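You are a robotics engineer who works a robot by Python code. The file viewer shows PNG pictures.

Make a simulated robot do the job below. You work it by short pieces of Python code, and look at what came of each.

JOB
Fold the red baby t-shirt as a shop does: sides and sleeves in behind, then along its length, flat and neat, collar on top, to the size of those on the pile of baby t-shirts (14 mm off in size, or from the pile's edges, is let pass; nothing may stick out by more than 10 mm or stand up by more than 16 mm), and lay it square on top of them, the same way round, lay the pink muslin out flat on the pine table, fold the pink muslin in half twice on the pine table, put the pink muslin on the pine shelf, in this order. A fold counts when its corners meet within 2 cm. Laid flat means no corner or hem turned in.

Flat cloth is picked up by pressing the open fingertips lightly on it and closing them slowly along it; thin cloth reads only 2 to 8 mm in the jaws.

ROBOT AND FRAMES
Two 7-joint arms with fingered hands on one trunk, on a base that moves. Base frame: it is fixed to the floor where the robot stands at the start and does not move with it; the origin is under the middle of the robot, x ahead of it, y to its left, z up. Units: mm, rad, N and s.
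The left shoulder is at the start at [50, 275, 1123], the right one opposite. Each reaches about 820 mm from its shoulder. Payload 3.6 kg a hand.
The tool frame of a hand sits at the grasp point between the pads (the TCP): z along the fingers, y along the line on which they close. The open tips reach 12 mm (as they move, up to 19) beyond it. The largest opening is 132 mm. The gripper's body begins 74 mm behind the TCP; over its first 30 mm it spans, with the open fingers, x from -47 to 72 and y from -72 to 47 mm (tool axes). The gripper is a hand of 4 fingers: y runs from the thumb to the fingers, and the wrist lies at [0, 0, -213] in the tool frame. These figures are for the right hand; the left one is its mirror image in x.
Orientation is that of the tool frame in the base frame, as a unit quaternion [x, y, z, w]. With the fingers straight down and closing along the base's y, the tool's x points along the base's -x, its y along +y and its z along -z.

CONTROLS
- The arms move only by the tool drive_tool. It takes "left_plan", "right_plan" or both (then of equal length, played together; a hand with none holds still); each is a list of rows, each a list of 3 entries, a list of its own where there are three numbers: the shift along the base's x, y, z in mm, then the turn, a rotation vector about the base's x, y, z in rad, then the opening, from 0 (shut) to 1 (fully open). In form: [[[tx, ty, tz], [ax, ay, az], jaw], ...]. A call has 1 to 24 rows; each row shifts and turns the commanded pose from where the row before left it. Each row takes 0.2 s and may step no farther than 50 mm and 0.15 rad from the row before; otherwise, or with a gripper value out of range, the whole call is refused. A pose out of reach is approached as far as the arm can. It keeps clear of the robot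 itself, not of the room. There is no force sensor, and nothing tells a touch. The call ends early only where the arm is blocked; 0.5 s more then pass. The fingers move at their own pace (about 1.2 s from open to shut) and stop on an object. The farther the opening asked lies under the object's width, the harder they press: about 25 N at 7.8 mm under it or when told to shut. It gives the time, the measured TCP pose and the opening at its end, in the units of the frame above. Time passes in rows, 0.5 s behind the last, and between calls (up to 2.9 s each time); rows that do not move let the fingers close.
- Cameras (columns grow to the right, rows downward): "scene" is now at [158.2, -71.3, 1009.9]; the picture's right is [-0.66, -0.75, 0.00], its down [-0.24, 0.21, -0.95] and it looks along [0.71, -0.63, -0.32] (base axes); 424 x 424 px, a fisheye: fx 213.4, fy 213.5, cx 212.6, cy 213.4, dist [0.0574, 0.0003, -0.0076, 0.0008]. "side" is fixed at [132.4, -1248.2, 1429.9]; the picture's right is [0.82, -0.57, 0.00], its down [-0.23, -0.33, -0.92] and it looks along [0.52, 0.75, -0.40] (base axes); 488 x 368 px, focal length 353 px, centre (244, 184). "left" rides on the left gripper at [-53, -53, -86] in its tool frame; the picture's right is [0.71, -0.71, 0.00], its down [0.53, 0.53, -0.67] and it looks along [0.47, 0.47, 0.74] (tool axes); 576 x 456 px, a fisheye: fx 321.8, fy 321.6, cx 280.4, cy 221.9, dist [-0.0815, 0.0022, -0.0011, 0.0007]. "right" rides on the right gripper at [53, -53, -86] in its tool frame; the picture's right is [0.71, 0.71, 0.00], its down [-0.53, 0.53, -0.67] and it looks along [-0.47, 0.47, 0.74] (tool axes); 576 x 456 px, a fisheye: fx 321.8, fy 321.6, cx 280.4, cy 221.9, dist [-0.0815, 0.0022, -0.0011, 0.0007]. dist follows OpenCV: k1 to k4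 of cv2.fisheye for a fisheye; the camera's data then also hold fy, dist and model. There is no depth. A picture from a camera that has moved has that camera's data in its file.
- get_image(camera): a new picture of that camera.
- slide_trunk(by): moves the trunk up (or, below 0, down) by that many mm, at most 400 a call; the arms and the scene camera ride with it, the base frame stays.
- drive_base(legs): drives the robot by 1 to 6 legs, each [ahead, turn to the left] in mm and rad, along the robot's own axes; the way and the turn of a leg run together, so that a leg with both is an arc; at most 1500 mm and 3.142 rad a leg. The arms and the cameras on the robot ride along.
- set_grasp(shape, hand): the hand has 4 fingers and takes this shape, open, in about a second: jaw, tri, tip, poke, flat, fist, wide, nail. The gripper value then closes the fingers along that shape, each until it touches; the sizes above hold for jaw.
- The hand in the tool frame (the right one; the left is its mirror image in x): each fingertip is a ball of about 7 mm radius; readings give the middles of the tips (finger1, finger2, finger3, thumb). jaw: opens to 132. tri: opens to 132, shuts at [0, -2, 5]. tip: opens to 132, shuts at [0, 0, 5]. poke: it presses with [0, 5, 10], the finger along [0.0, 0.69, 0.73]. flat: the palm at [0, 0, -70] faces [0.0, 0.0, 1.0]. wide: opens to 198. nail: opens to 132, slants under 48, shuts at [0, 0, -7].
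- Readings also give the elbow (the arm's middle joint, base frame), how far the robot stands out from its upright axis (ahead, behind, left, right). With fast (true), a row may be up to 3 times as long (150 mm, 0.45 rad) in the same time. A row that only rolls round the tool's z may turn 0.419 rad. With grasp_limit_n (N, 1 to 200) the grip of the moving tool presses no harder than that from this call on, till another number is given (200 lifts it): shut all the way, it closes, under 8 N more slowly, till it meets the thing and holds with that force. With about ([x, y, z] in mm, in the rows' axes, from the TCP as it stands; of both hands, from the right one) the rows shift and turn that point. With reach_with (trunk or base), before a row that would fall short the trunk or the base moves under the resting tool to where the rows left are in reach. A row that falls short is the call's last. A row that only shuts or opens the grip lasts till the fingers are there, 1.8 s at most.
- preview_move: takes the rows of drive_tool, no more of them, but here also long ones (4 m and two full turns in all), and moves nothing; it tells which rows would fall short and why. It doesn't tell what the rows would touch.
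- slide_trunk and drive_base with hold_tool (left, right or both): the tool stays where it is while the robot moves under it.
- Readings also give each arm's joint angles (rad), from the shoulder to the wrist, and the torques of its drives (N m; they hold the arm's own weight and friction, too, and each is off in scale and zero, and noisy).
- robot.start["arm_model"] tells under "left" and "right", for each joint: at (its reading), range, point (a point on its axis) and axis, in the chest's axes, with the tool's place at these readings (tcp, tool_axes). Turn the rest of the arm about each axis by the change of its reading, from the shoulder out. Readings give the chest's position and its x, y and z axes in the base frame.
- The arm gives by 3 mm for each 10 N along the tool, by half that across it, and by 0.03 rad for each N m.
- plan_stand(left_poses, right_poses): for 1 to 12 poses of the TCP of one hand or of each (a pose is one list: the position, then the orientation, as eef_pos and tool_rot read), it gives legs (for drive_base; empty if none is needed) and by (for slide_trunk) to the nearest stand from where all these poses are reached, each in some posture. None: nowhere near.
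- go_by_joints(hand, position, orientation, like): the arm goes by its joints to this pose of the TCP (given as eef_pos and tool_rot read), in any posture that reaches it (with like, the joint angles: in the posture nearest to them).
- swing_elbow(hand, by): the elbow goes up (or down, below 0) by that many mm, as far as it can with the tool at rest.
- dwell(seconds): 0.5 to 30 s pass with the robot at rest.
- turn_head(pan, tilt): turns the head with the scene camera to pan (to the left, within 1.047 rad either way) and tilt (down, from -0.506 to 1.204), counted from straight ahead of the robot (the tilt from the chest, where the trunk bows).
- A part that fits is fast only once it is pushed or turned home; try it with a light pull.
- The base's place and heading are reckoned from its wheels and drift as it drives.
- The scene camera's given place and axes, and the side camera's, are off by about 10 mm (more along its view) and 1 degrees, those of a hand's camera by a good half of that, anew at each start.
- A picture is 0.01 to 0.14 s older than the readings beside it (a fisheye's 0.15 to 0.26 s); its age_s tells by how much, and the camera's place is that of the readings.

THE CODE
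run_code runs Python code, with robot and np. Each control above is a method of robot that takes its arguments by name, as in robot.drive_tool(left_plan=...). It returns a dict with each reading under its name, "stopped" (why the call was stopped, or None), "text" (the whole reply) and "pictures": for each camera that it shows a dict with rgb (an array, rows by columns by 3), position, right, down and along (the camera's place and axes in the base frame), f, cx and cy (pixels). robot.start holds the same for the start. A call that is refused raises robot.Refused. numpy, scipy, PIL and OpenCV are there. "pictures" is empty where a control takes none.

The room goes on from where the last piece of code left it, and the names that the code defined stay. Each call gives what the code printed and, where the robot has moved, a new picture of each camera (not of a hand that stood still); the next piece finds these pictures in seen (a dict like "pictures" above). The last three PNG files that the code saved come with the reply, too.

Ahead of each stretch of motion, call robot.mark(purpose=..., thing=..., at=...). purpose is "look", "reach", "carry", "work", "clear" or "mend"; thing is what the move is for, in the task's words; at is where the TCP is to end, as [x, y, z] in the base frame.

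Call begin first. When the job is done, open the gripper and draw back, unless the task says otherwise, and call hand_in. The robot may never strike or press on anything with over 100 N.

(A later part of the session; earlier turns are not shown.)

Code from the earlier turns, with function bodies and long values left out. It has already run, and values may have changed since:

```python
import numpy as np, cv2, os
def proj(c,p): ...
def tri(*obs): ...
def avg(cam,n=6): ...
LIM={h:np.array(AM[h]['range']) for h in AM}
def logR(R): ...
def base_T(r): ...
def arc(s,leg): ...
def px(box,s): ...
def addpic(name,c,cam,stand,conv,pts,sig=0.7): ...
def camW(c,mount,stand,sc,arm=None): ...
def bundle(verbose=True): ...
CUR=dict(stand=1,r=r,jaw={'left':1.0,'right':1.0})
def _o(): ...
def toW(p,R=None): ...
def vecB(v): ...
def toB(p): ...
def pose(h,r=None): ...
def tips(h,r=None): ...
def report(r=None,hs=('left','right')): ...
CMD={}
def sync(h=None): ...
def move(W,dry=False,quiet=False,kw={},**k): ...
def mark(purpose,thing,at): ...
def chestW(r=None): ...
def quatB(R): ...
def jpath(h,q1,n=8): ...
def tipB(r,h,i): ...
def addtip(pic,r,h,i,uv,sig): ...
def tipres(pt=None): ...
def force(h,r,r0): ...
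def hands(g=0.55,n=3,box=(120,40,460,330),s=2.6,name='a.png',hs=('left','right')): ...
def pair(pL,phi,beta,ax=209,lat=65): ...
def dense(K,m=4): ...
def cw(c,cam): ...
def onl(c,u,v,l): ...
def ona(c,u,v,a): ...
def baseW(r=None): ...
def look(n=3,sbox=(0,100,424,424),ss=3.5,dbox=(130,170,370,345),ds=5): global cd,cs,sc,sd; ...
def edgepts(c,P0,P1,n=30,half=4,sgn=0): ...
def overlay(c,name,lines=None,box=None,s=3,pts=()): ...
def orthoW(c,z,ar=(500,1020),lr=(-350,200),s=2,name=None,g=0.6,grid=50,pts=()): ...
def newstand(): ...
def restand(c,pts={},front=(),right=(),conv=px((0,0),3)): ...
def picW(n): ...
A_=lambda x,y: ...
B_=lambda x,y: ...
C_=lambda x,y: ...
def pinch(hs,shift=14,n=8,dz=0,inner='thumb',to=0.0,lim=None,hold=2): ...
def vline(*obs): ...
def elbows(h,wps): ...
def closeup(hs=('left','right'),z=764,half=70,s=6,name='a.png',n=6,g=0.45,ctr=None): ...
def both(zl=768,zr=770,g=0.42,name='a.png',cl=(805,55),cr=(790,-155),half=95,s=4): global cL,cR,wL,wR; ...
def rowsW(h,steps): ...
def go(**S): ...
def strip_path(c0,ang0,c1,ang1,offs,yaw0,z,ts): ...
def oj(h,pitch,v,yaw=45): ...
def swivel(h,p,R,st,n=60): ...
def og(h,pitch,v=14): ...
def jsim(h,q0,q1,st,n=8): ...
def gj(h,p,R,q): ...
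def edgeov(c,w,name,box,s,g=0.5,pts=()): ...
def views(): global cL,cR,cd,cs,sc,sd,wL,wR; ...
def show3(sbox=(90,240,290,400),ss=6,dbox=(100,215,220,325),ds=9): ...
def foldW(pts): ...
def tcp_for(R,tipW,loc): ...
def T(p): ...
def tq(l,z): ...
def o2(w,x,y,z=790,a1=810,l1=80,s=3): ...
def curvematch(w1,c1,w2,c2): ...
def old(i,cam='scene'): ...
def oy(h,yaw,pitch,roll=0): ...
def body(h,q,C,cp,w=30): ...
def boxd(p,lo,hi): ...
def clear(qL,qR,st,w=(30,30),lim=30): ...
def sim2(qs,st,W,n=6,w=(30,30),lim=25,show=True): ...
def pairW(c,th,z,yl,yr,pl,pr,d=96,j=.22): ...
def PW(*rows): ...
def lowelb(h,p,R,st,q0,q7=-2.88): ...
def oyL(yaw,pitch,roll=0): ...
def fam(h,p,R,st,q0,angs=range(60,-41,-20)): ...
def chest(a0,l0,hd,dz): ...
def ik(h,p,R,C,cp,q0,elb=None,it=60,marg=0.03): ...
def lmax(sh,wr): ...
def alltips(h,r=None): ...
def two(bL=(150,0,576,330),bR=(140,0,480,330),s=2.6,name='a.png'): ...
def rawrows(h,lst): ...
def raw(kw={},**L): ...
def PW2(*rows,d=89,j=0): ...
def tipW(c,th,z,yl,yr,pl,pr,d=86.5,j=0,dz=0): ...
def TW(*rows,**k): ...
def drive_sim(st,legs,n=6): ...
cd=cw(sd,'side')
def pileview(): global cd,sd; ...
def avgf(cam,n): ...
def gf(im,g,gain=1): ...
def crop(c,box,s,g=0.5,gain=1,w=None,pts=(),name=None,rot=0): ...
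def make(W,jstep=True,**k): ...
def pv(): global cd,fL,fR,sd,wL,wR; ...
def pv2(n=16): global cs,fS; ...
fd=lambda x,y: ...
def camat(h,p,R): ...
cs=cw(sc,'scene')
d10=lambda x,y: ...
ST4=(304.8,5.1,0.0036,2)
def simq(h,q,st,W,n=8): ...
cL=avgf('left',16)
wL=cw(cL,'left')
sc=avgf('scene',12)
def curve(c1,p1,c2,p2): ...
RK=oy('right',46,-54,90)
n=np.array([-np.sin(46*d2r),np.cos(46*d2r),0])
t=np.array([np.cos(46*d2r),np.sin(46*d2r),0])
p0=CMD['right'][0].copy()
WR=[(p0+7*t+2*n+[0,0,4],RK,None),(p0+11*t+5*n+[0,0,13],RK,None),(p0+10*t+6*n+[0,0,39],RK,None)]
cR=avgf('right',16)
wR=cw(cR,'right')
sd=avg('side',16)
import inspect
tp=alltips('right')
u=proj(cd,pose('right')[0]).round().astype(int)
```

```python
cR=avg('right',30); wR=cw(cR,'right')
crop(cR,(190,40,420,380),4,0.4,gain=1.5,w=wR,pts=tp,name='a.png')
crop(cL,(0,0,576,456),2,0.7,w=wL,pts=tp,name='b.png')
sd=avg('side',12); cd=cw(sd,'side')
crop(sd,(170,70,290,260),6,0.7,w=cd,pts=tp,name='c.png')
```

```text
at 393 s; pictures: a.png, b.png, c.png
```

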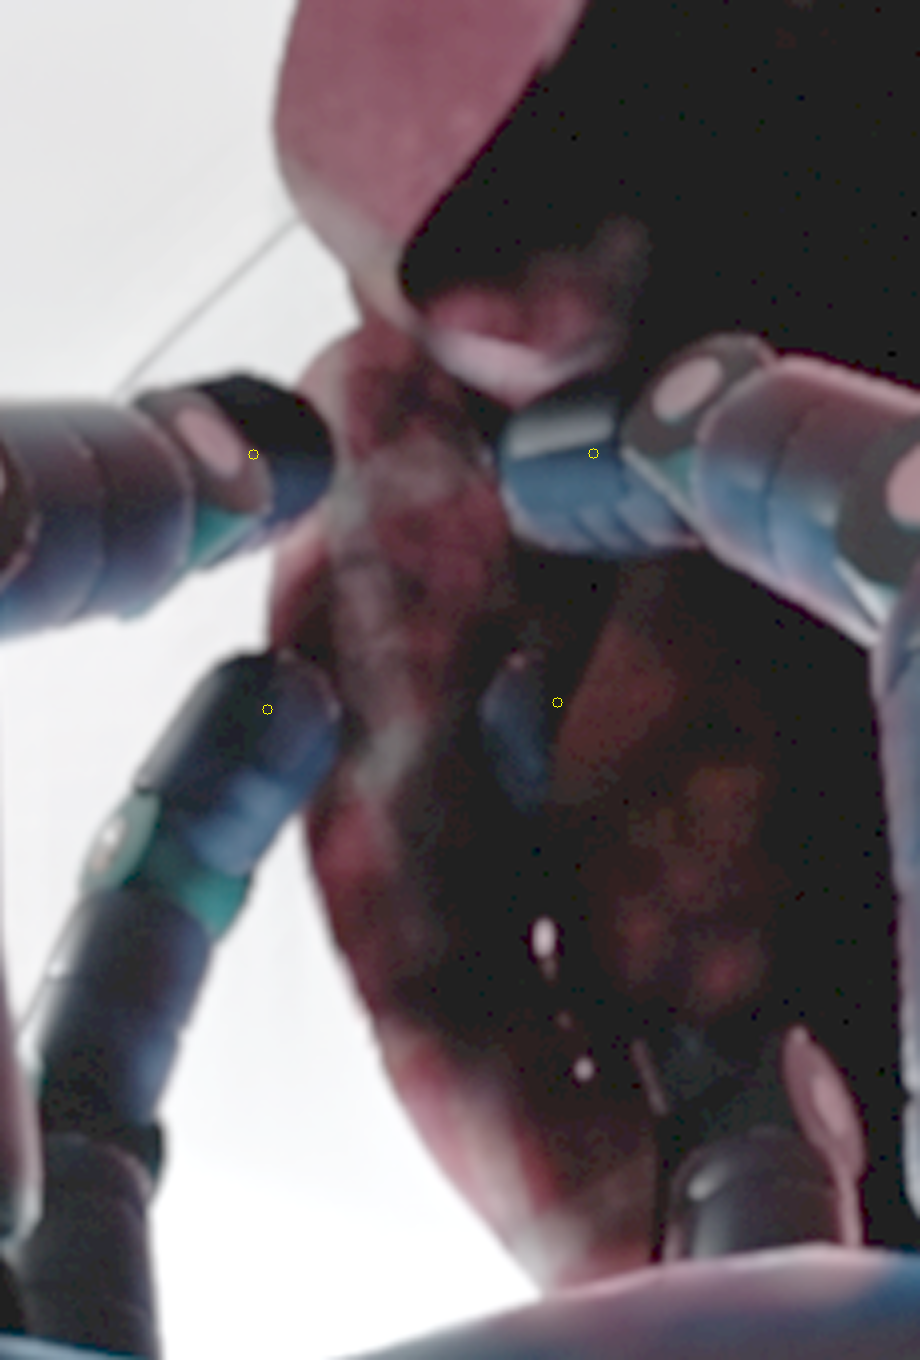

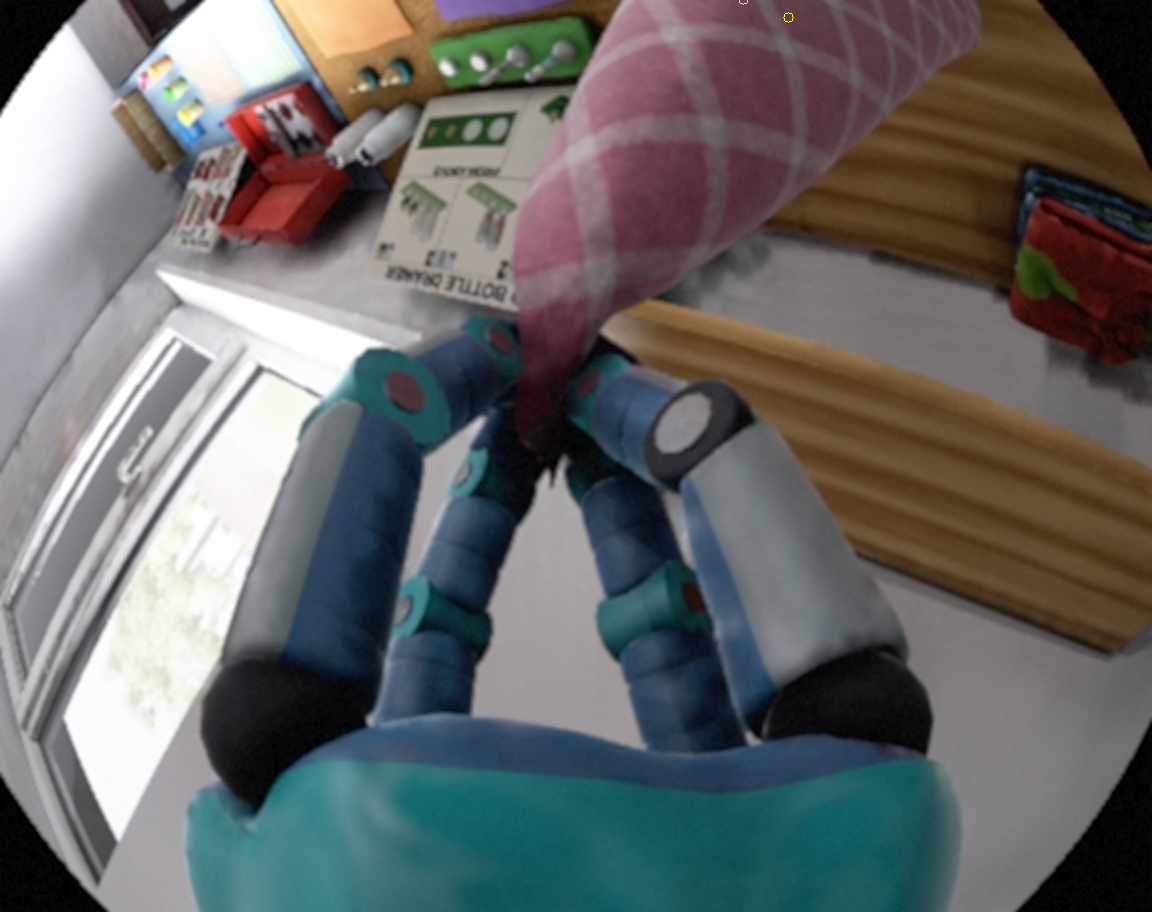

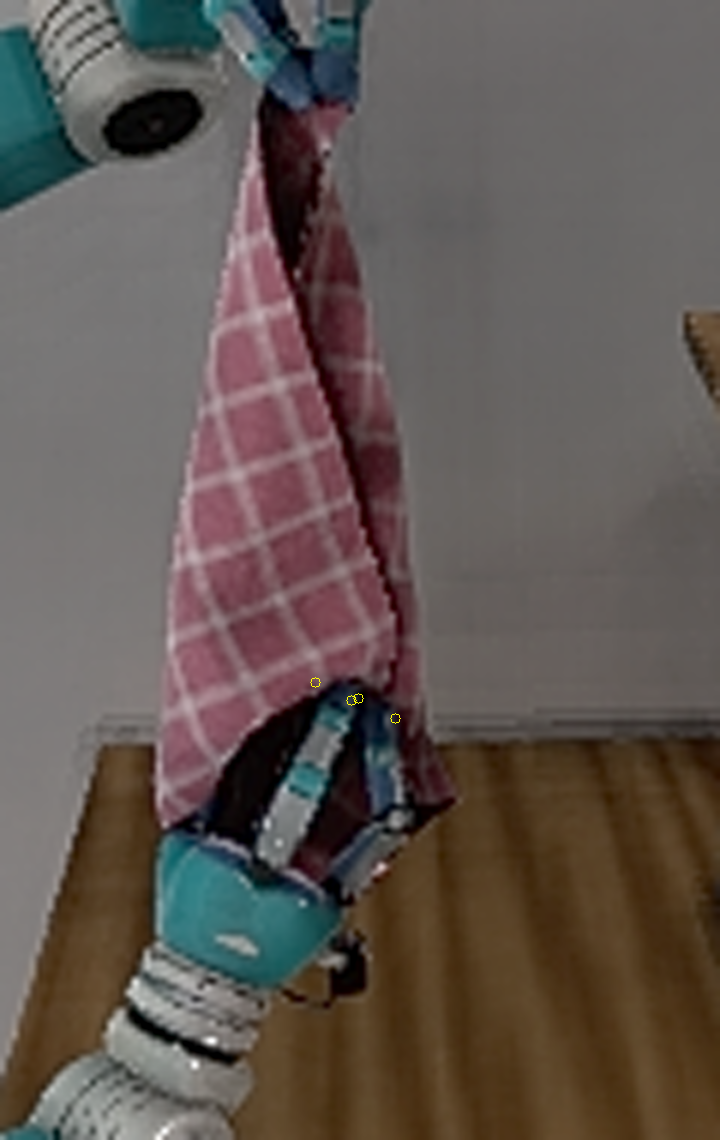

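```python
fs=px((170,70,290,260),6); fr=px((190,40,420,380),4)
print(fs(385,680),fr(310,370))
for a,b in [((385,680),(310,370)),((385,680),(370,320)),((395,610),(310,370)),((395,620),(340,335)),((390,660),(300,400))]:
    p,e=tri((cd,*fs(*a)),(wR,*fr(*b))); d=p-pose('right')[0]; print(p.round(),e,'t n z',(d@t).round(),(d@n).round(),d[2].round())
print(t,n)
for p in tp: d=p-pose('right')[0]; print('tip',(d@t).round(),(d@n).round(),d[2].round())
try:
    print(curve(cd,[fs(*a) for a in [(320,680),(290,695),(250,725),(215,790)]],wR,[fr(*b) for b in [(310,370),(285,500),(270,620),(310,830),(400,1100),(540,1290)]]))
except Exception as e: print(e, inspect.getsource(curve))
```

```text
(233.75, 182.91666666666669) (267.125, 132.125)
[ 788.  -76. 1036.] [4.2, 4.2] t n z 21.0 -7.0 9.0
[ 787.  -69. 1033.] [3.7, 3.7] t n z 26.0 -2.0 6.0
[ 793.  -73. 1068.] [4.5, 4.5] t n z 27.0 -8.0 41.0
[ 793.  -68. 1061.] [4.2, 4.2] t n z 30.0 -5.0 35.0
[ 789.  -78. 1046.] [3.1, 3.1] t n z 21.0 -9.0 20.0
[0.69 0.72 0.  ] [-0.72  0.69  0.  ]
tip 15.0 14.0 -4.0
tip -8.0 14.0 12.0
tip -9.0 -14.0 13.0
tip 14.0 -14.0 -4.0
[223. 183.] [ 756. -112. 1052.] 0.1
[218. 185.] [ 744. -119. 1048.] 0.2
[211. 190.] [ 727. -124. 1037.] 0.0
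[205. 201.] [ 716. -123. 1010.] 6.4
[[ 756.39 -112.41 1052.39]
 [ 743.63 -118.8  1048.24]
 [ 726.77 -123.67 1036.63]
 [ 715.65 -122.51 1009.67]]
at 393 s; pictures: none, as the robot has not moved
```

```python
p0,R0=CMD['right']; print(p0)
p1=p0-7*n+np.array([0,0,2.]); p2=p0-8*n+3*t+np.array([0,0,26.])
mark('reach','pink muslin',p2)
raw(right=[(p0-4*n,R0,0.32),(p1,R0,0.32),((p1+p2)/2,R0,0.32),(p2,R0,0.32)])
views(); tp=alltips('right')
cR=avg('right',20); wR=cw(cR,'right')
crop(cR,(150,40,450,380),3,0.45,gain=1.4,w=wR,pts=tp,name='a.png')
sd=avg('side',12); cd=cw(sd,'side')
crop(sd,(178,118,278,248),8,0.7,w=cd,pts=tp,name='c.png')
```

```text
[ 768.63  -86.64 1028.  ]
t 394.5 stopped None
right tcp [ 774.8  -90.1 1053.3] z [0.41 0.42 0.81] y [-0.9   0.08  0.42] w 42.0 elb [ 475. -375.  844.] q [ 0.41  0.4  -0.63  1.78  0.56  0.72 -0.79]
    tips [[0.1, 28.7, 5.1], [0.5, -28.2, 5.0]] tq [9.29 1.65 4.25 3.82 0.07 0.52 0.  ]
at 396 s; pictures: scene, right, side, a.png, c.png
```

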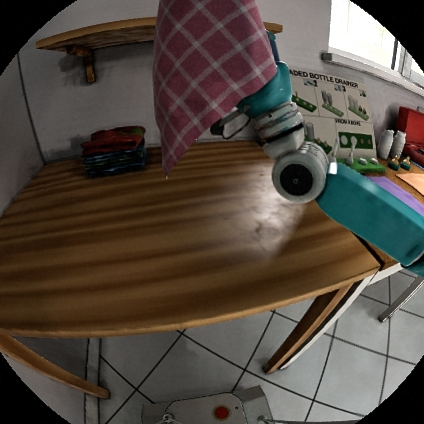

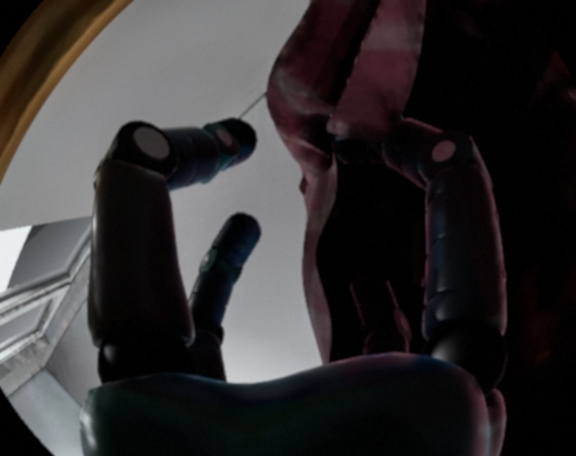

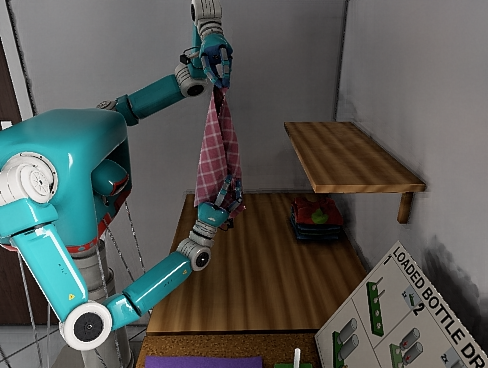

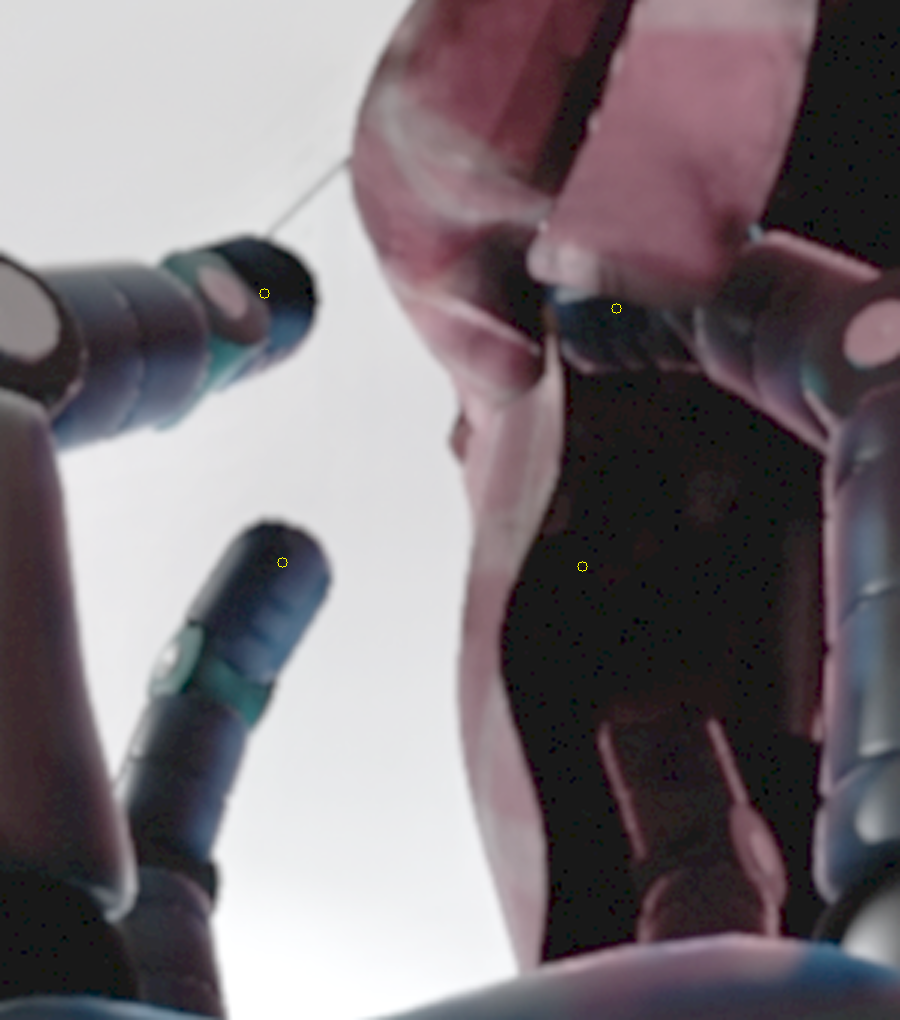

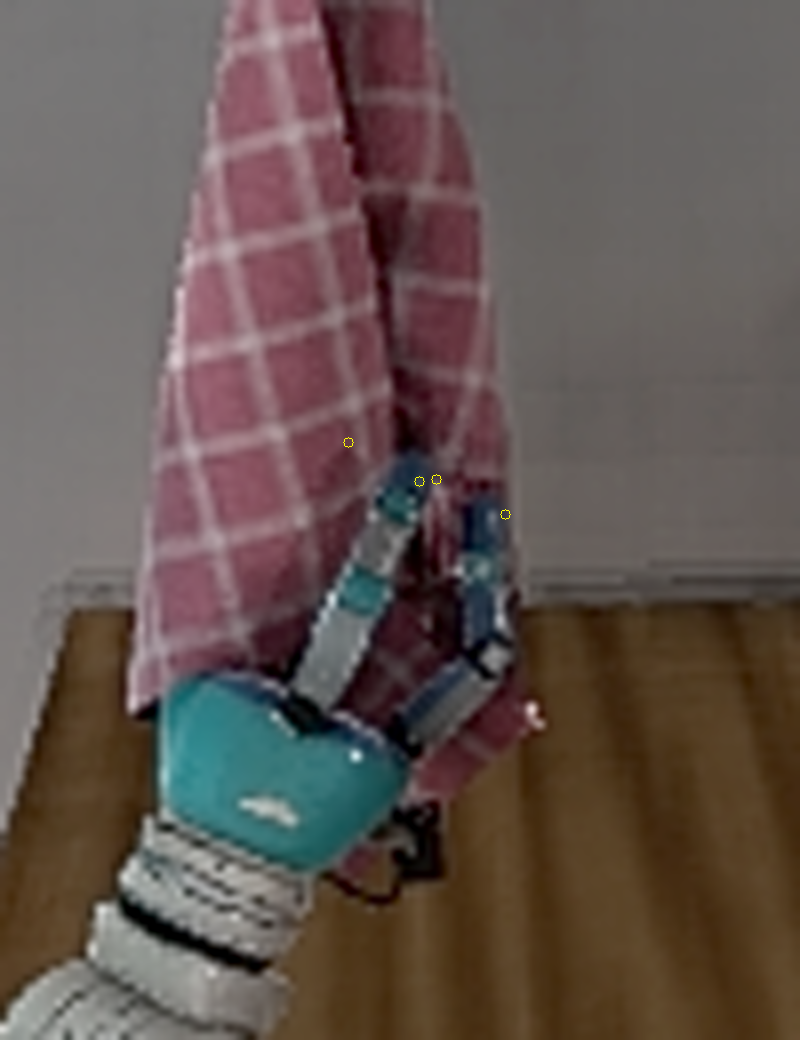

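```python
sd=avg('side',24); cd=cw(sd,'side')
tp=alltips('right'); P=pose('right')[0]
crop(sd,(205,150,255,215),16,0.6,w=cd,pts=tp,name='c.png')
cR=avg('right',40); wR=cw(cR,'right')
crop(cR,(230,20,430,260),5,0.35,gain=1.3,w=wR,pts=tp,name='a.png')
def tnz(p): d=np.array(p)-P; return np.round([d@t,d@n,d[2]])
for p in tp: print(tnz(p))
print(tnz(wR['position']))
```

```text
[18. 19. -7.]
[-13.  20.  16.]
[-13. -20.  14.]
[ 19. -20.  -8.]
[   1.   -5. -112.]
at 396 s; pictures: c.png, a.png
```

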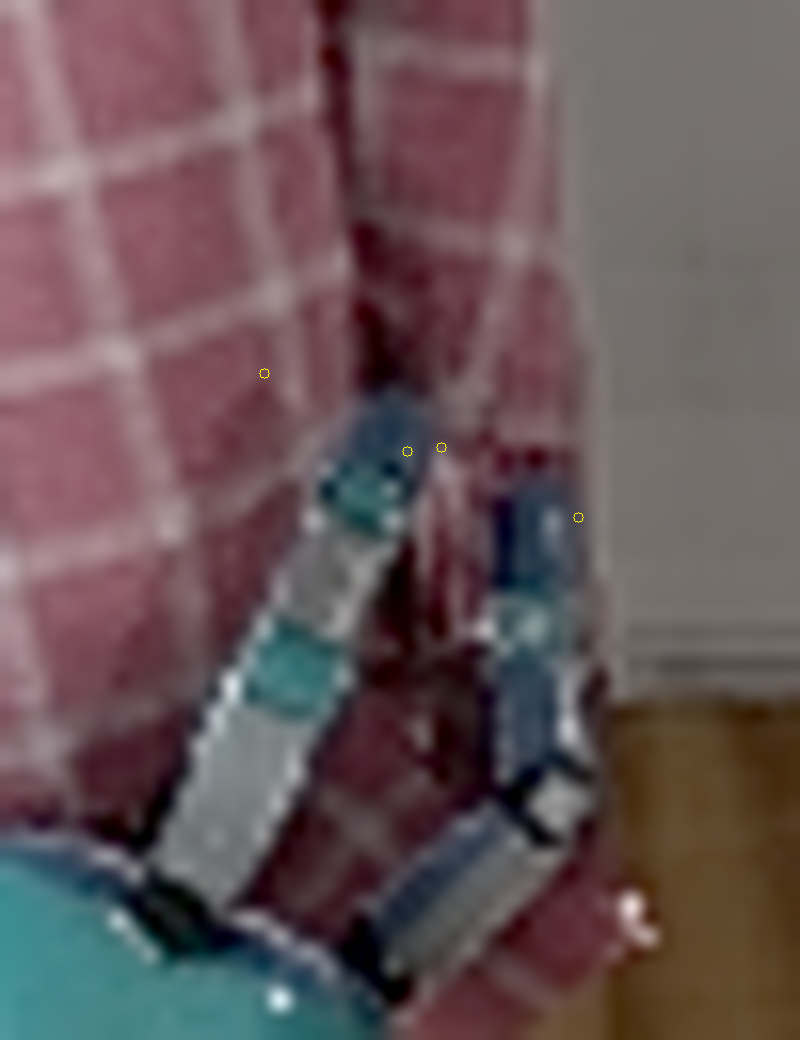

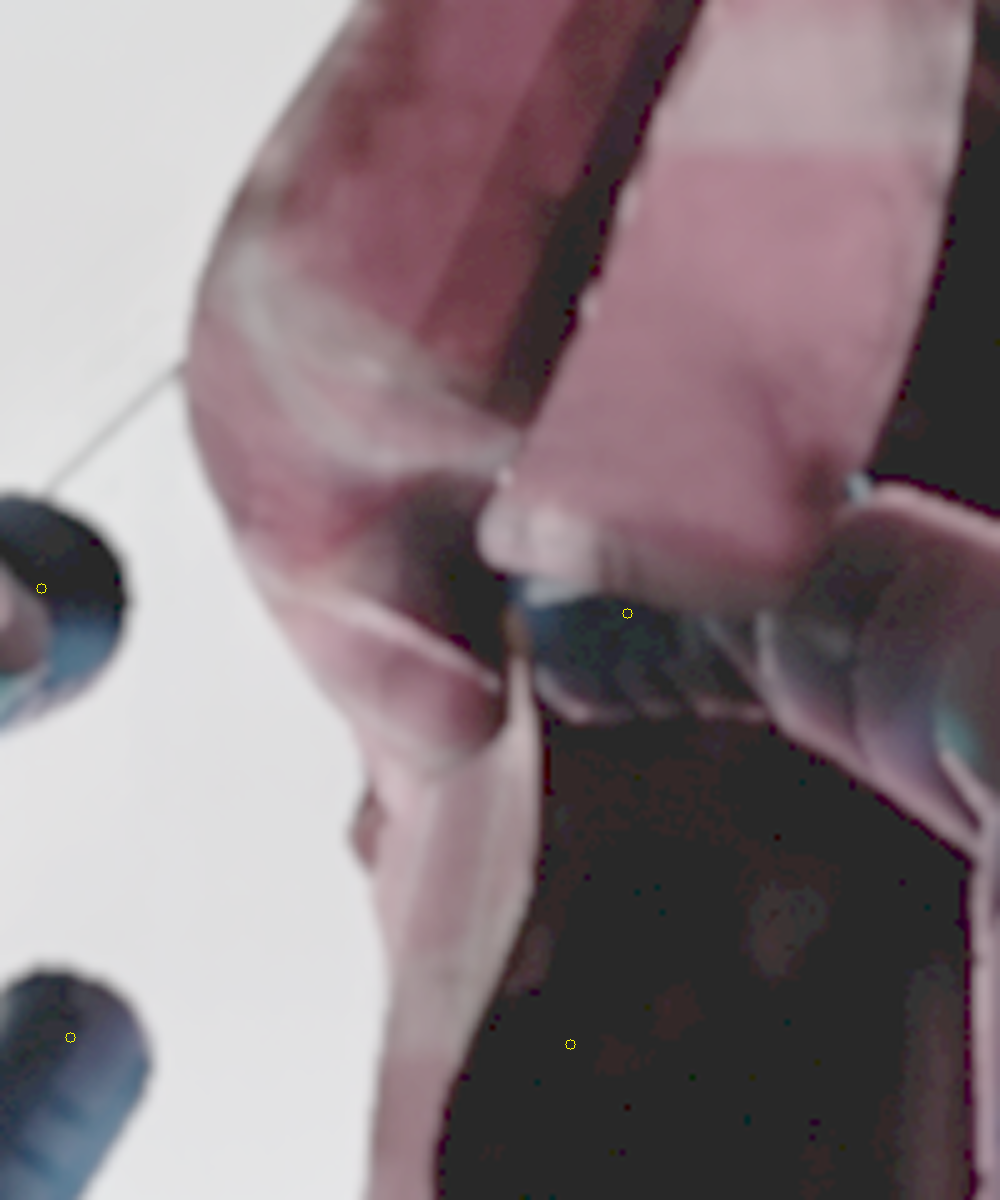

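```python
p0,R0=CMD['right']
p2=p0+4*n-12*t+np.array([0,0,-12.])
mark('reach','pink muslin',p2)
raw(right=[((p0+p2)/2,R0,0.24),(p2,R0,0.16)])
views(); tp=alltips('right'); P=pose('right')[0]
sd=avg('side',16); cd=cw(sd,'side')
crop(sd,(205,150,255,215),16,0.6,w=cd,pts=tp,name='c.png')
cR=avg('right',20); wR=cw(cR,'right')
crop(cR,(200,20,430,300),4,0.4,gain=1.3,w=wR,pts=tp,name='a.png')
```

```text
t 397.1 stopped None
right tcp [ 763.7  -95.4 1040.7] z [0.41 0.42 0.81] y [-0.9   0.08  0.42] w 24.0 elb [ 464. -381.  841.] q [ 0.37  0.42 -0.64  1.79  0.54  0.75 -0.79]
    tips [[0.2, 18.6, 5.2], [0.4, -16.6, 4.8]] tq [8.77 1.48 4.17 3.71 0.11 0.57 0.  ]
at 399 s; pictures: scene, right, side, c.png, a.png
```

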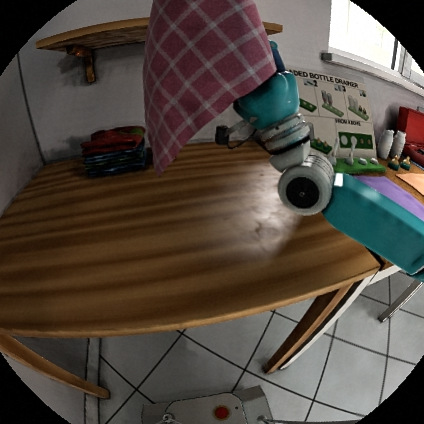

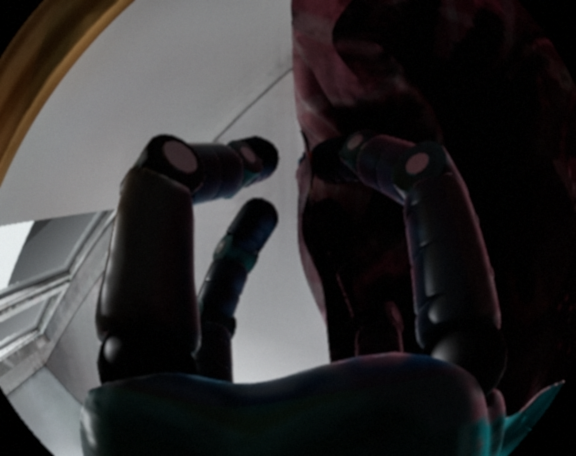

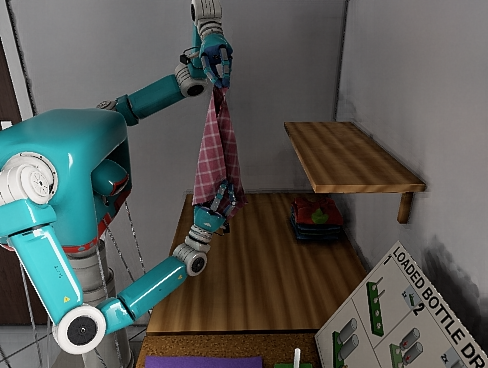

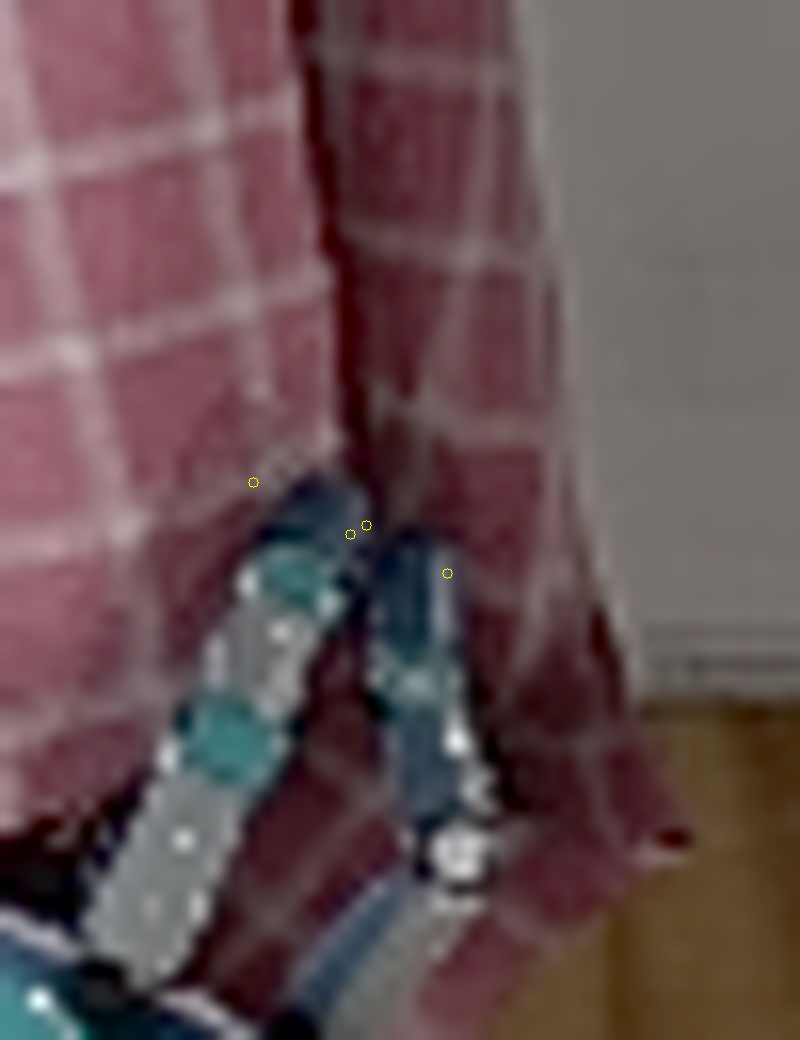

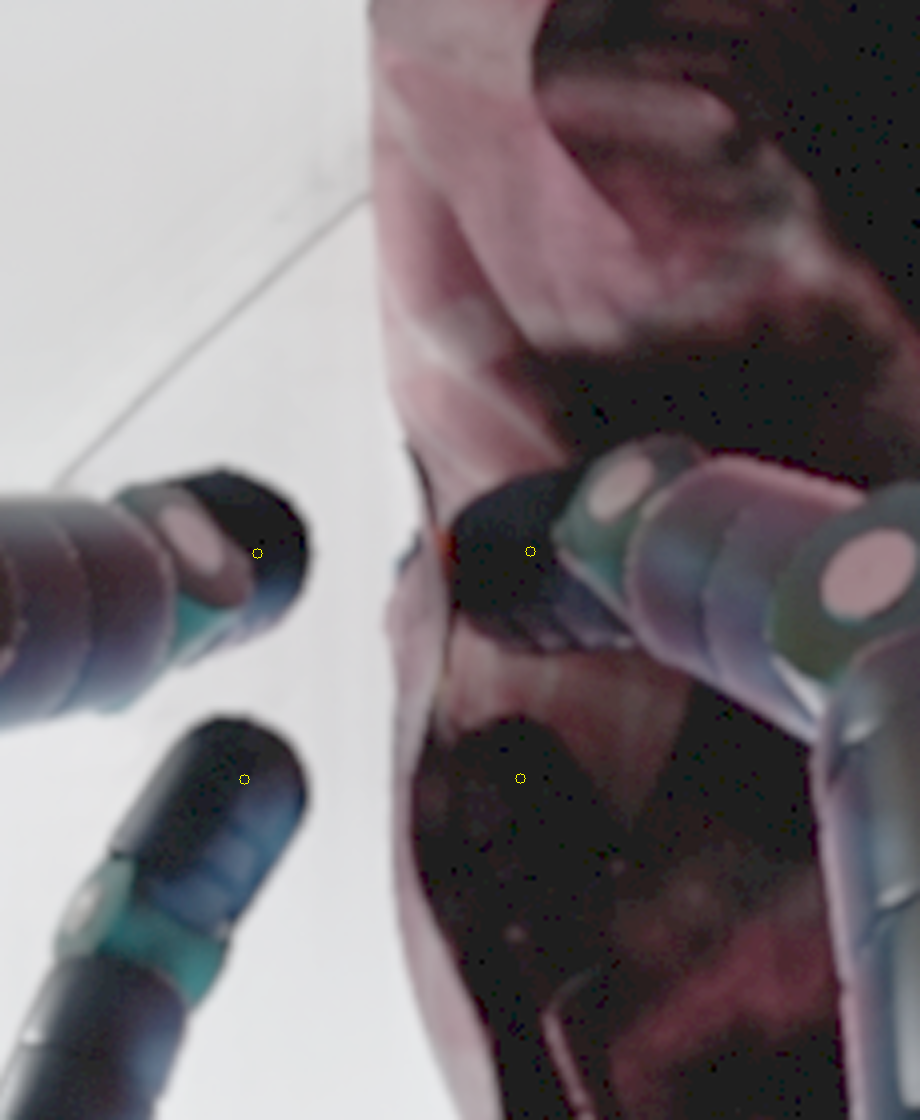

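```python
p0,R0=CMD['right']
p2=p0+2*n
mark('reach','pink muslin',p2)
raw(right=[(p2,R0,0.07),(p2,R0,0.0),(p2,R0,0.0)])
views(); tp=alltips('right'); P=pose('right')[0]
print(CUR['r']['right_fingertips'])
crop(sd,(205,150,255,215),16,0.6,w=cd,pts=tp,name='c.png')
cR=avg('right',20); wR=cw(cR,'right')
crop(cR,(200,20,430,300),4,0.4,gain=1.3,w=wR,pts=tp,name='a.png')
```

```text
t 400.2 stopped None
right tcp [ 763.   -94.2 1040.8] z [0.41 0.42 0.81] y [-0.9   0.08  0.42] w 0.0 elb [ 463. -381.  840.] q [ 0.37  0.41 -0.64  1.79  0.54  0.75 -0.79]
    tips [[0.3, 5.4, 10.3], [-0.1, -7.0, 7.6]] tq [8.04 1.21 4.03 4.1  0.07 0.51 0.  ]
[[7.5, 0.2, 9.7], [0.3, 5.4, 10.3], [-7.4, -0.6, 11.0], [-0.1, -7.0, 7.6]]
at 402 s; pictures: scene, right, side, c.png, a.png
```

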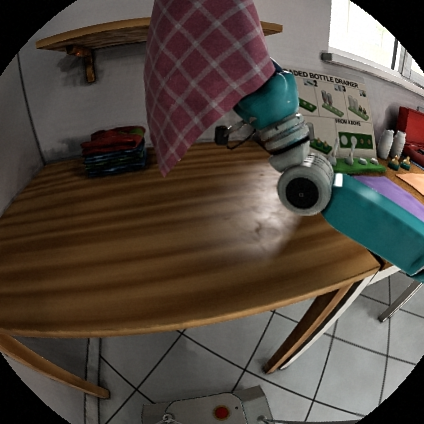

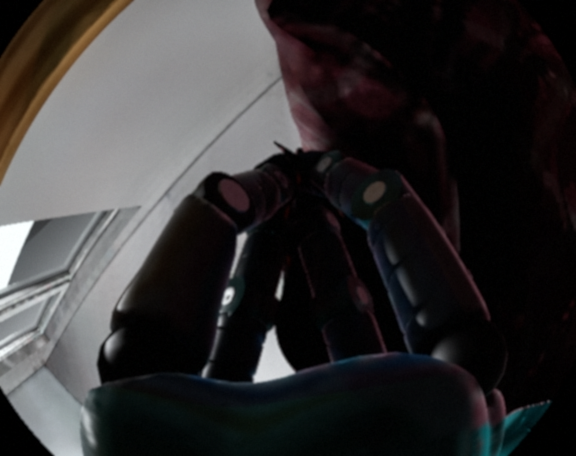

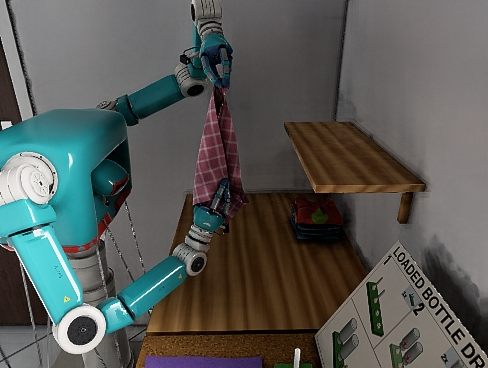

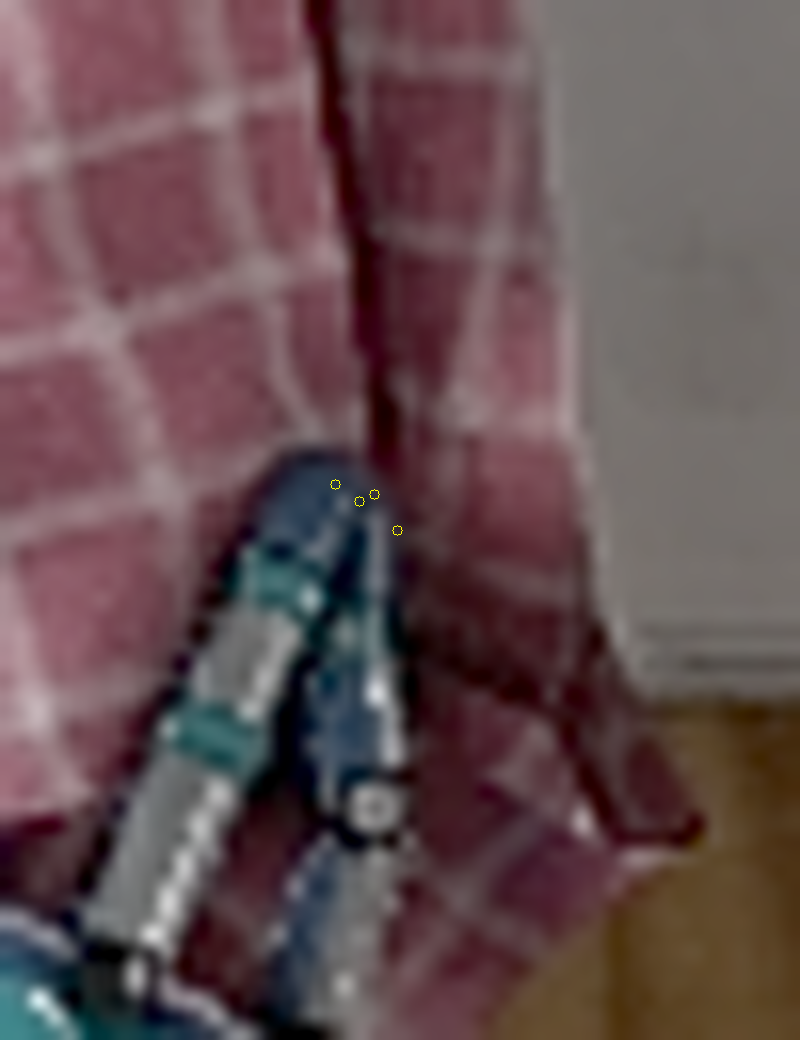

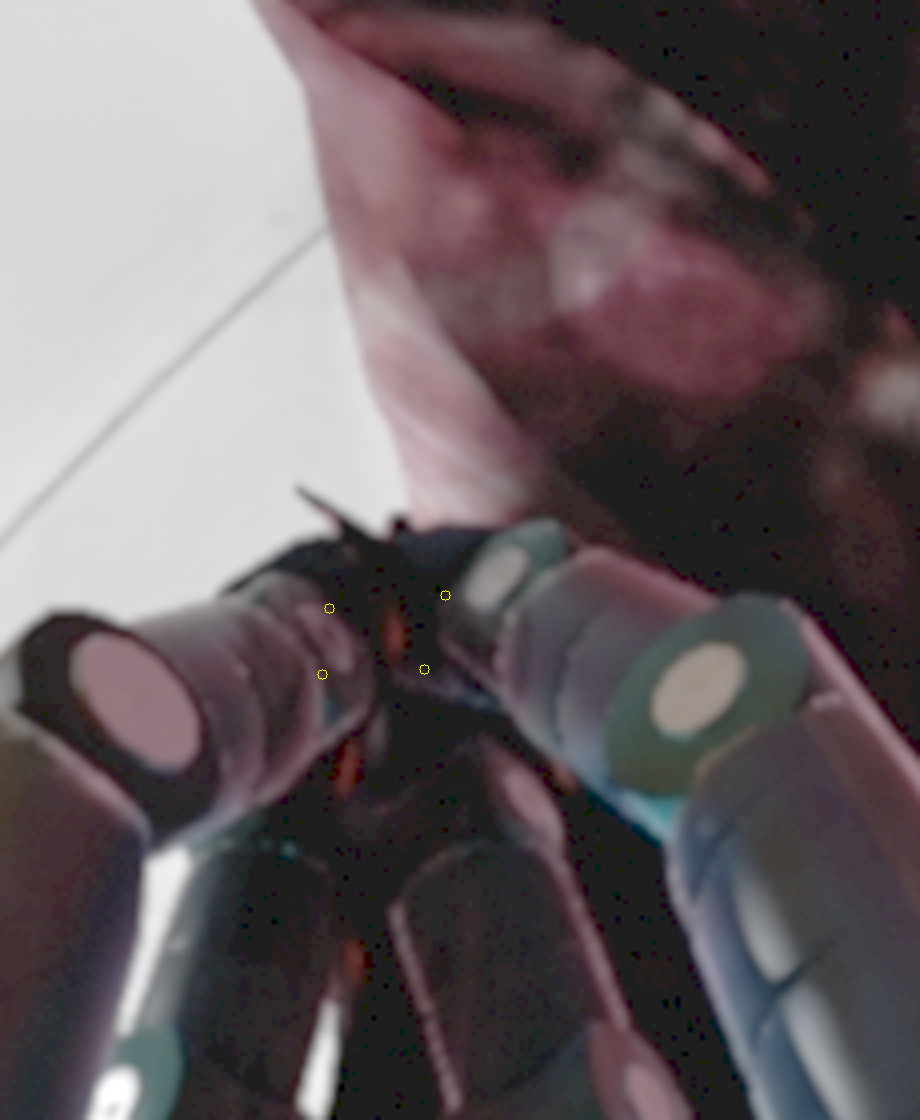

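```python
report()
print(LIM)
qs={h:np.array(CUR['r'][h+'_joint angles']) for h in ('left','right')}
gl=np.mean(alltips('left'),0); gr=np.mean(alltips('right'),0); print(gl,gr,np.linalg.norm(gl-gr))
C,cp=chest(*ST4); print(C,cp, chestW())
```

```text
t 400.2 stopped None
left tcp [ 764.2  -44.5 1293. ] z [ 0.22 -0.61 -0.76] y [ 0.42 -0.65  0.63] w 0.0 elb [ 639.  284. 1262.] q [ 1.94  0.51 -0.66  1.24  1.69 -1.6   0.26]
    tips [[0.3, 7.8, 7.7], [-0.2, -4.8, 7.4]] tq [12.43  4.    3.86 -1.03 -0.06  0.41  0.08]
right tcp [ 763.   -94.2 1040.8] z [0.41 0.42 0.81] y [-0.9   0.08  0.42] w 0.0 elb [ 463. -381.  840.] q [ 0.37  0.41 -0.64  1.79  0.54  0.75 -0.79]
    tips [[0.3, 5.4, 10.3], [-0.1, -7.0, 7.6]] tq [8.04 1.21 4.03 4.1  0.07 0.51 0.  ]
{'left': array([[-1.15,  2.97],
       [-0.4 ,  2.57],
       [-2.57,  2.57],
       [ 0.03,  2.51],
       [-2.86,  2.86],
       [-2.01,  2.01],
       [-3.  ,  3.  ]]), 'right': array([[-1.15,  2.97],
       [-0.4 ,  2.57],
       [-2.57,  2.57],
       [ 0.03,  2.51],
       [-2.86,  2.86],
       [-2.01,  2.01],
       [-3.  ,  3.  ]])}
[ 765.69  -49.85 1287.69] [ 767.45  -90.13 1048.34] 242.71614422143685
[[ 1.   -0.    0.03]
 [ 0.    1.    0.  ]
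 [-0.03  0.    1.  ]] [ 311.8     5.13 1100.  ] (array([[ 1.  , -0.  ,  0.04],
       [ 0.  ,  1.  ,  0.  ],
       [-0.04,  0.  ,  1.  ]]), array([ 314.48,    2.46, 1109.  ]))
at 402 s; pictures: none, as the robot has not moved
```

```python
for (yaw,pit,ro) in [(-45,60,0),(-60,60,-15),(-75,55,-30),(-90,55,-45),(-45,75,0)]:
    print('L',yaw,pit,ro)
    for o in fam('left',(885,60,785),oy('left',yaw,pit,ro),ST4,[0.8,0.3,-0.3,1.2,1.2,-1.2,1.5]): print('  ',o)
for (yaw,pit,ro) in [(60,55,0),(45,55,0),(45,55,-15),(30,55,-30)]:
    print('R',yaw,pit,ro)
    for o in fam('right',(885,-185,785),oy('right',yaw,pit,ro),ST4,[0.8,0.3,-0.3,1.2,1.2,-1.2,0]): print('  ',o)
```

```text
L -45 60 0
   (60, array([607., 342., 944.]), array([ 0.95,  0.39, -0.8 ,  1.35,  0.87, -1.2 ,  2.45]))
   (40, array([584., 307., 906.]), array([ 0.83,  0.22, -0.52,  1.34,  0.65, -1.36,  2.28]))
   (20, array([563., 260., 883.]), array([ 0.75,  0.03, -0.25,  1.34,  0.42, -1.47,  2.09]))
   (0, array([544., 206., 878.]), array([ 0.73, -0.18,  0.02,  1.34,  0.16, -1.54,  1.87]))
   (-20, array([531., 156., 891.]), array([ 0.77, -0.37,  0.31,  1.34, -0.09, -1.55,  1.66]))
   (-40, array([531., 156., 891.]), array([ 0.77, -0.37,  0.31,  1.34, -0.09, -1.55,  1.66]))
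L -60 60 -15
   (60, array([613., 342., 953.]), array([ 0.98,  0.4 , -0.78,  1.25,  1.06, -1.19,  2.35]))
   (40, array([593., 309., 917.]), array([ 0.87,  0.24, -0.49,  1.24,  0.83, -1.36,  2.22]))
   (20, array([575., 265., 896.]), array([ 0.8 ,  0.06, -0.21,  1.24,  0.57, -1.49,  2.05]))
   (0, array([560., 216., 891.]), array([ 0.79, -0.14,  0.07,  1.24,  0.3 , -1.58,  1.87]))
   (-20, array([550., 166., 903.]), array([ 0.84, -0.32,  0.38,  1.24,  0.02, -1.61,  1.66]))
   (-40, array([549., 154., 909.]), array([ 0.86, -0.37,  0.47,  1.24, -0.06, -1.61,  1.6 ]))
L -75 55 -30
   (60, array([615., 344., 959.]), array([ 0.99,  0.41, -0.77,  1.13,  1.3 , -1.15,  2.19]))
   (40, array([600., 314., 926.]), array([ 0.89,  0.26, -0.47,  1.13,  1.04, -1.33,  2.11]))
   (20, array([585., 274., 906.]), array([ 0.84,  0.09, -0.18,  1.12,  0.77, -1.48,  1.99]))
   (0, array([574., 230., 901.]), array([ 0.84, -0.08,  0.12,  1.12,  0.49, -1.59,  1.84]))
   (-20, array([568., 185., 911.]), array([ 0.89, -0.25,  0.44,  1.12,  0.19, -1.65,  1.66]))
   (-40, array([567., 152., 930.]), array([ 0.98, -0.37,  0.73,  1.13, -0.05, -1.66,  1.5 ]))
L -90 55 -45
   (60, array([630., 319., 977.]), array([ 1.08,  0.35, -0.77,  0.89,  1.46, -1.26,  2.05]))
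   (40, array([619., 296., 953.]), array([ 1.  ,  0.23, -0.46,  0.89,  1.17, -1.41,  2.01]))
   (20, array([609., 266., 938.]), array([ 0.96,  0.1 , -0.15,  0.88,  0.87, -1.54,  1.93]))
   (0, array([601., 232., 934.]), array([ 0.97, -0.05,  0.17,  0.88,  0.56, -1.64,  1.82]))
   (-20, array([597., 198., 941.]), array([ 1.01, -0.18,  0.5 ,  0.89,  0.23, -1.7 ,  1.68]))
   (-40, array([596., 168., 959.]), array([ 1.11, -0.29,  0.86,  0.89, -0.09, -1.71,  1.52]))
L -45 75 0
   (60, array([631., 292., 976.]), array([ 1.1 ,  0.27, -0.8 ,  1.09,  0.92, -1.43,  2.38]))
   (40, array([613., 265., 945.]), array([ 1.  ,  0.13, -0.51,  1.08,  0.65, -1.56,  2.25]))
   (20, array([595., 229., 927.]), array([ 0.94, -0.03, -0.23,  1.08,  0.35, -1.65,  2.09]))
   (0, array([579., 188., 923.]), array([ 0.93, -0.2 ,  0.07,  1.07,  0.04, -1.68,  1.91]))
   (-20, array([566., 147., 933.]), array([ 0.97, -0.36,  0.4 ,  1.08, -0.27, -1.66,  1.73]))
   (-40, array([566., 145., 934.]), array([ 0.98, -0.37,  0.42,  1.08, -0.29, -1.66,  1.72]))
R 60 55 0
   (60, array([ 569., -430.,  950.]), array([ 0.8 ,  0.7 , -0.66,  1.39,  1.28, -1.12, -2.87]))
   (40, array([ 557., -392.,  906.]), array([ 0.7 ,  0.51, -0.35,  1.38,  1.05, -1.34, -2.97]))
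   (20, array([ 557., -391.,  905.]), array([ 0.69,  0.5 , -0.35,  1.38,  1.04, -1.34, -2.97]))
   (0, array([ 557., -391.,  905.]), array([ 0.69,  0.5 , -0.35,  1.38,  1.04, -1.34, -2.97]))
   (-20, array([ 557., -391.,  905.]), array([ 0.69,  0.5 , -0.35,  1.38,  1.04, -1.34, -2.97]))
   (-40, array([ 557., -391.,  905.]), array([ 0.69,  0.5 , -0.35,  1.38,  1.04, -1.34, -2.97]))
R 45 55 0
   (60, array([ 559., -434.,  940.]), array([ 0.75,  0.7 , -0.66,  1.52,  1.05, -1.09, -2.47]))
   (40, array([ 544., -393.,  893.]), array([ 0.64,  0.5 , -0.37,  1.52,  0.86, -1.3 , -2.63]))
   (20, array([ 534., -337.,  862.]), array([ 0.59,  0.27, -0.1 ,  1.51,  0.65, -1.47, -2.81]))
   (0, array([ 530., -289.,  852.]), array([ 0.59,  0.1 ,  0.1 ,  1.51,  0.47, -1.57, -2.97]))
   (-20, array([ 530., -289.,  852.]), array([ 0.59,  0.1 ,  0.1 ,  1.51,  0.47, -1.57, -2.97]))
   (-40, array([ 530., -289.,  852.]), array([ 0.59,  0.1 ,  0.1 ,  1.51,  0.47, -1.57, -2.97]))
R 45 55 -15
   (60, array([ 530., -267.,  852.]), array([ 0.6 ,  0.02,  0.19,  1.51,  0.39, -1.6 ,  2.97]))
   (40, array([ 530., -267.,  852.]), array([ 0.6 ,  0.02,  0.19,  1.51,  0.39, -1.6 ,  2.97]))
   (20, array([ 530., -267.,  852.]), array([ 0.6 ,  0.02,  0.19,  1.51,  0.39, -1.6 ,  2.97]))
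   (0, array([ 530., -267.,  852.]), array([ 0.6 ,  0.02,  0.19,  1.51,  0.39, -1.6 ,  2.97]))
   (-20, array([ 533., -210.,  863.]), array([ 0.67, -0.18,  0.45,  1.52,  0.15, -1.66,  2.76]))
   (-40, array([ 542., -154.,  893.]), array([ 0.81, -0.36,  0.8 ,  1.53, -0.11, -1.67,  2.51]))
R 30 55 -30
   (60, array([ 514., -253.,  842.]), array([ 0.55, -0.03,  0.14,  1.6 ,  0.22, -1.55,  2.97]))
   (40, array([ 514., -253.,  842.]), array([ 0.55, -0.03,  0.14,  1.6 ,  0.22, -1.55,  2.97]))
   (20, array([ 514., -253.,  842.]), array([ 0.55, -0.03,  0.14,  1.6 ,  0.22, -1.55,  2.97]))
   (0, array([ 514., -253.,  842.]), array([ 0.55, -0.03,  0.14,  1.6 ,  0.22, -1.55,  2.97]))
   (-20, array([ 514., -193.,  855.]), array([ 0.61, -0.24,  0.39,  1.61,  0.01, -1.57,  2.74]))
   (-40, array([ 518., -156.,  873.]), array([ 0.69, -0.37,  0.59,  1.61, -0.13, -1.56,  2.58]))
at 402 s; pictures: none, as the robot has not moved
```

```python
def tcpg(g,R): return np.array(g,float)-R[:,2]*8
def WP(h,L): 
    return [(tcpg(g,oy(h,*o)),oy(h,*o),None) for g,o in L]
PL=[((752,-22,1255),(-70,50,85)),((735,15,1190),(-70,47,35)),((720,45,1110),(-72,45,-20)),((715,45,1050),(-72,45,-35)),((800,45,900),(-76,48,-45)),((885,45,785),(-80,50,-50))]
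PR=[((745,-160,1065),(48,-30,60)),((730,-195,1085),(50,-5,25)),((720,-195,1110),(50,20,10)),((715,-195,1050),(50,25,10)),((800,-195,900),(48,38,10)),((885,-195,785),(45,45,10))]
for a,b in zip(PL,PR): print(np.linalg.norm(np.subtract(a[0],b[0])).round(),end=' ')
print()
qe=sim2(qs,ST4,{'left':WP('left',PL),'right':WP('right',PR)},w=(0,0),lim=25)
```

```text
235.0 235.0 240.0 240.0 240.0 240.0 
l [ 750.  -17. 1261.] err 0 elb [ 640.  322. 1236.] wr [ 703.  113. 1426.] [ 1.84  0.6  -0.67  1.42  1.73 -1.57  1.01]
r [ 740. -165. 1061.] err 0 elb [ 403. -483.  874.] wr [ 616. -304.  954.] [ 0.16  0.76 -0.36  2.23  0.52  0.18 -0.98]
      {}
l [ 733.   20. 1196.] err 0 elb [ 637.  390. 1186.] wr [ 683.  158. 1353.] [ 1.63  0.77 -0.66  1.78  1.72 -1.43  1.97]
r [ 725. -201. 1084.] err 0 elb [ 393. -578. 1033.] wr [ 587. -365. 1066.] [ 0.19  1.35 -0.2   2.42  0.48 -0.07 -1.01]
      {'Lup-wallL': 8, 'Lfore-wallL': 22}
l [ 718.   50. 1116.] err 0 elb [ 617.  446. 1133.] wr [ 671.  195. 1268.] [ 1.4   0.9  -0.69  2.03  1.67 -1.26  2.91]
r [ 715. -201. 1113.] err 0 elb [ 389. -566. 1220.] wr [ 585. -355. 1186.] [ 1.78  1.86 -1.6   2.46  1.66 -0.21 -1.96]
      {'Lup-wallL': -48, 'Lfore-wallL': -34}
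l [ 713.   50. 1056.] err 0 elb [ 556.  449. 1290.] wr [ 666.  195. 1208.] [ 2.09  1.13 -1.79  2.15  2.02 -0.45  2.97]
r [ 710. -201. 1053.] err 0 elb [ 406. -558. 1236.] wr [ 585. -350. 1144.] [ 2.21  1.78 -2.26  2.48  1.01 -0.13 -1.45]
      {'Lup-wallL': -60, 'Lfore-wallL': -46}
l [799.  50. 906.] err 0 elb [ 627.  415. 1185.] wr [ 764.  190. 1066.] [ 1.7   0.88 -1.78  1.76  2.07 -0.42  2.7 ]
r [ 796. -200.  905.] err 0 elb [ 532. -517. 1194.] wr [ 682. -325. 1037.] [ 1.64  1.36 -1.96  2.12  0.58 -0.18 -1.09]
      {'Lup-wallL': -40, 'Lfore-wallL': -26}
l [884.  50. 791.] err 0 elb [ 650.  355. 1062.] wr [860. 186. 956.] [ 1.36  0.57 -1.57  1.09  2.23 -0.69  2.23]
r [ 881. -199.  791.] err 0 elb [ 612. -446. 1139.] wr [ 773. -306.  943.] [ 1.52  0.98 -2.05  1.61  0.63 -0.05 -1.06]
      {'Lup-wallL': -5, 'Lfore-wallL': 9, 'Lfing-table': 16, 'Rfing-table': 16}
at 402 s; pictures: none, as the robot has not moved
```

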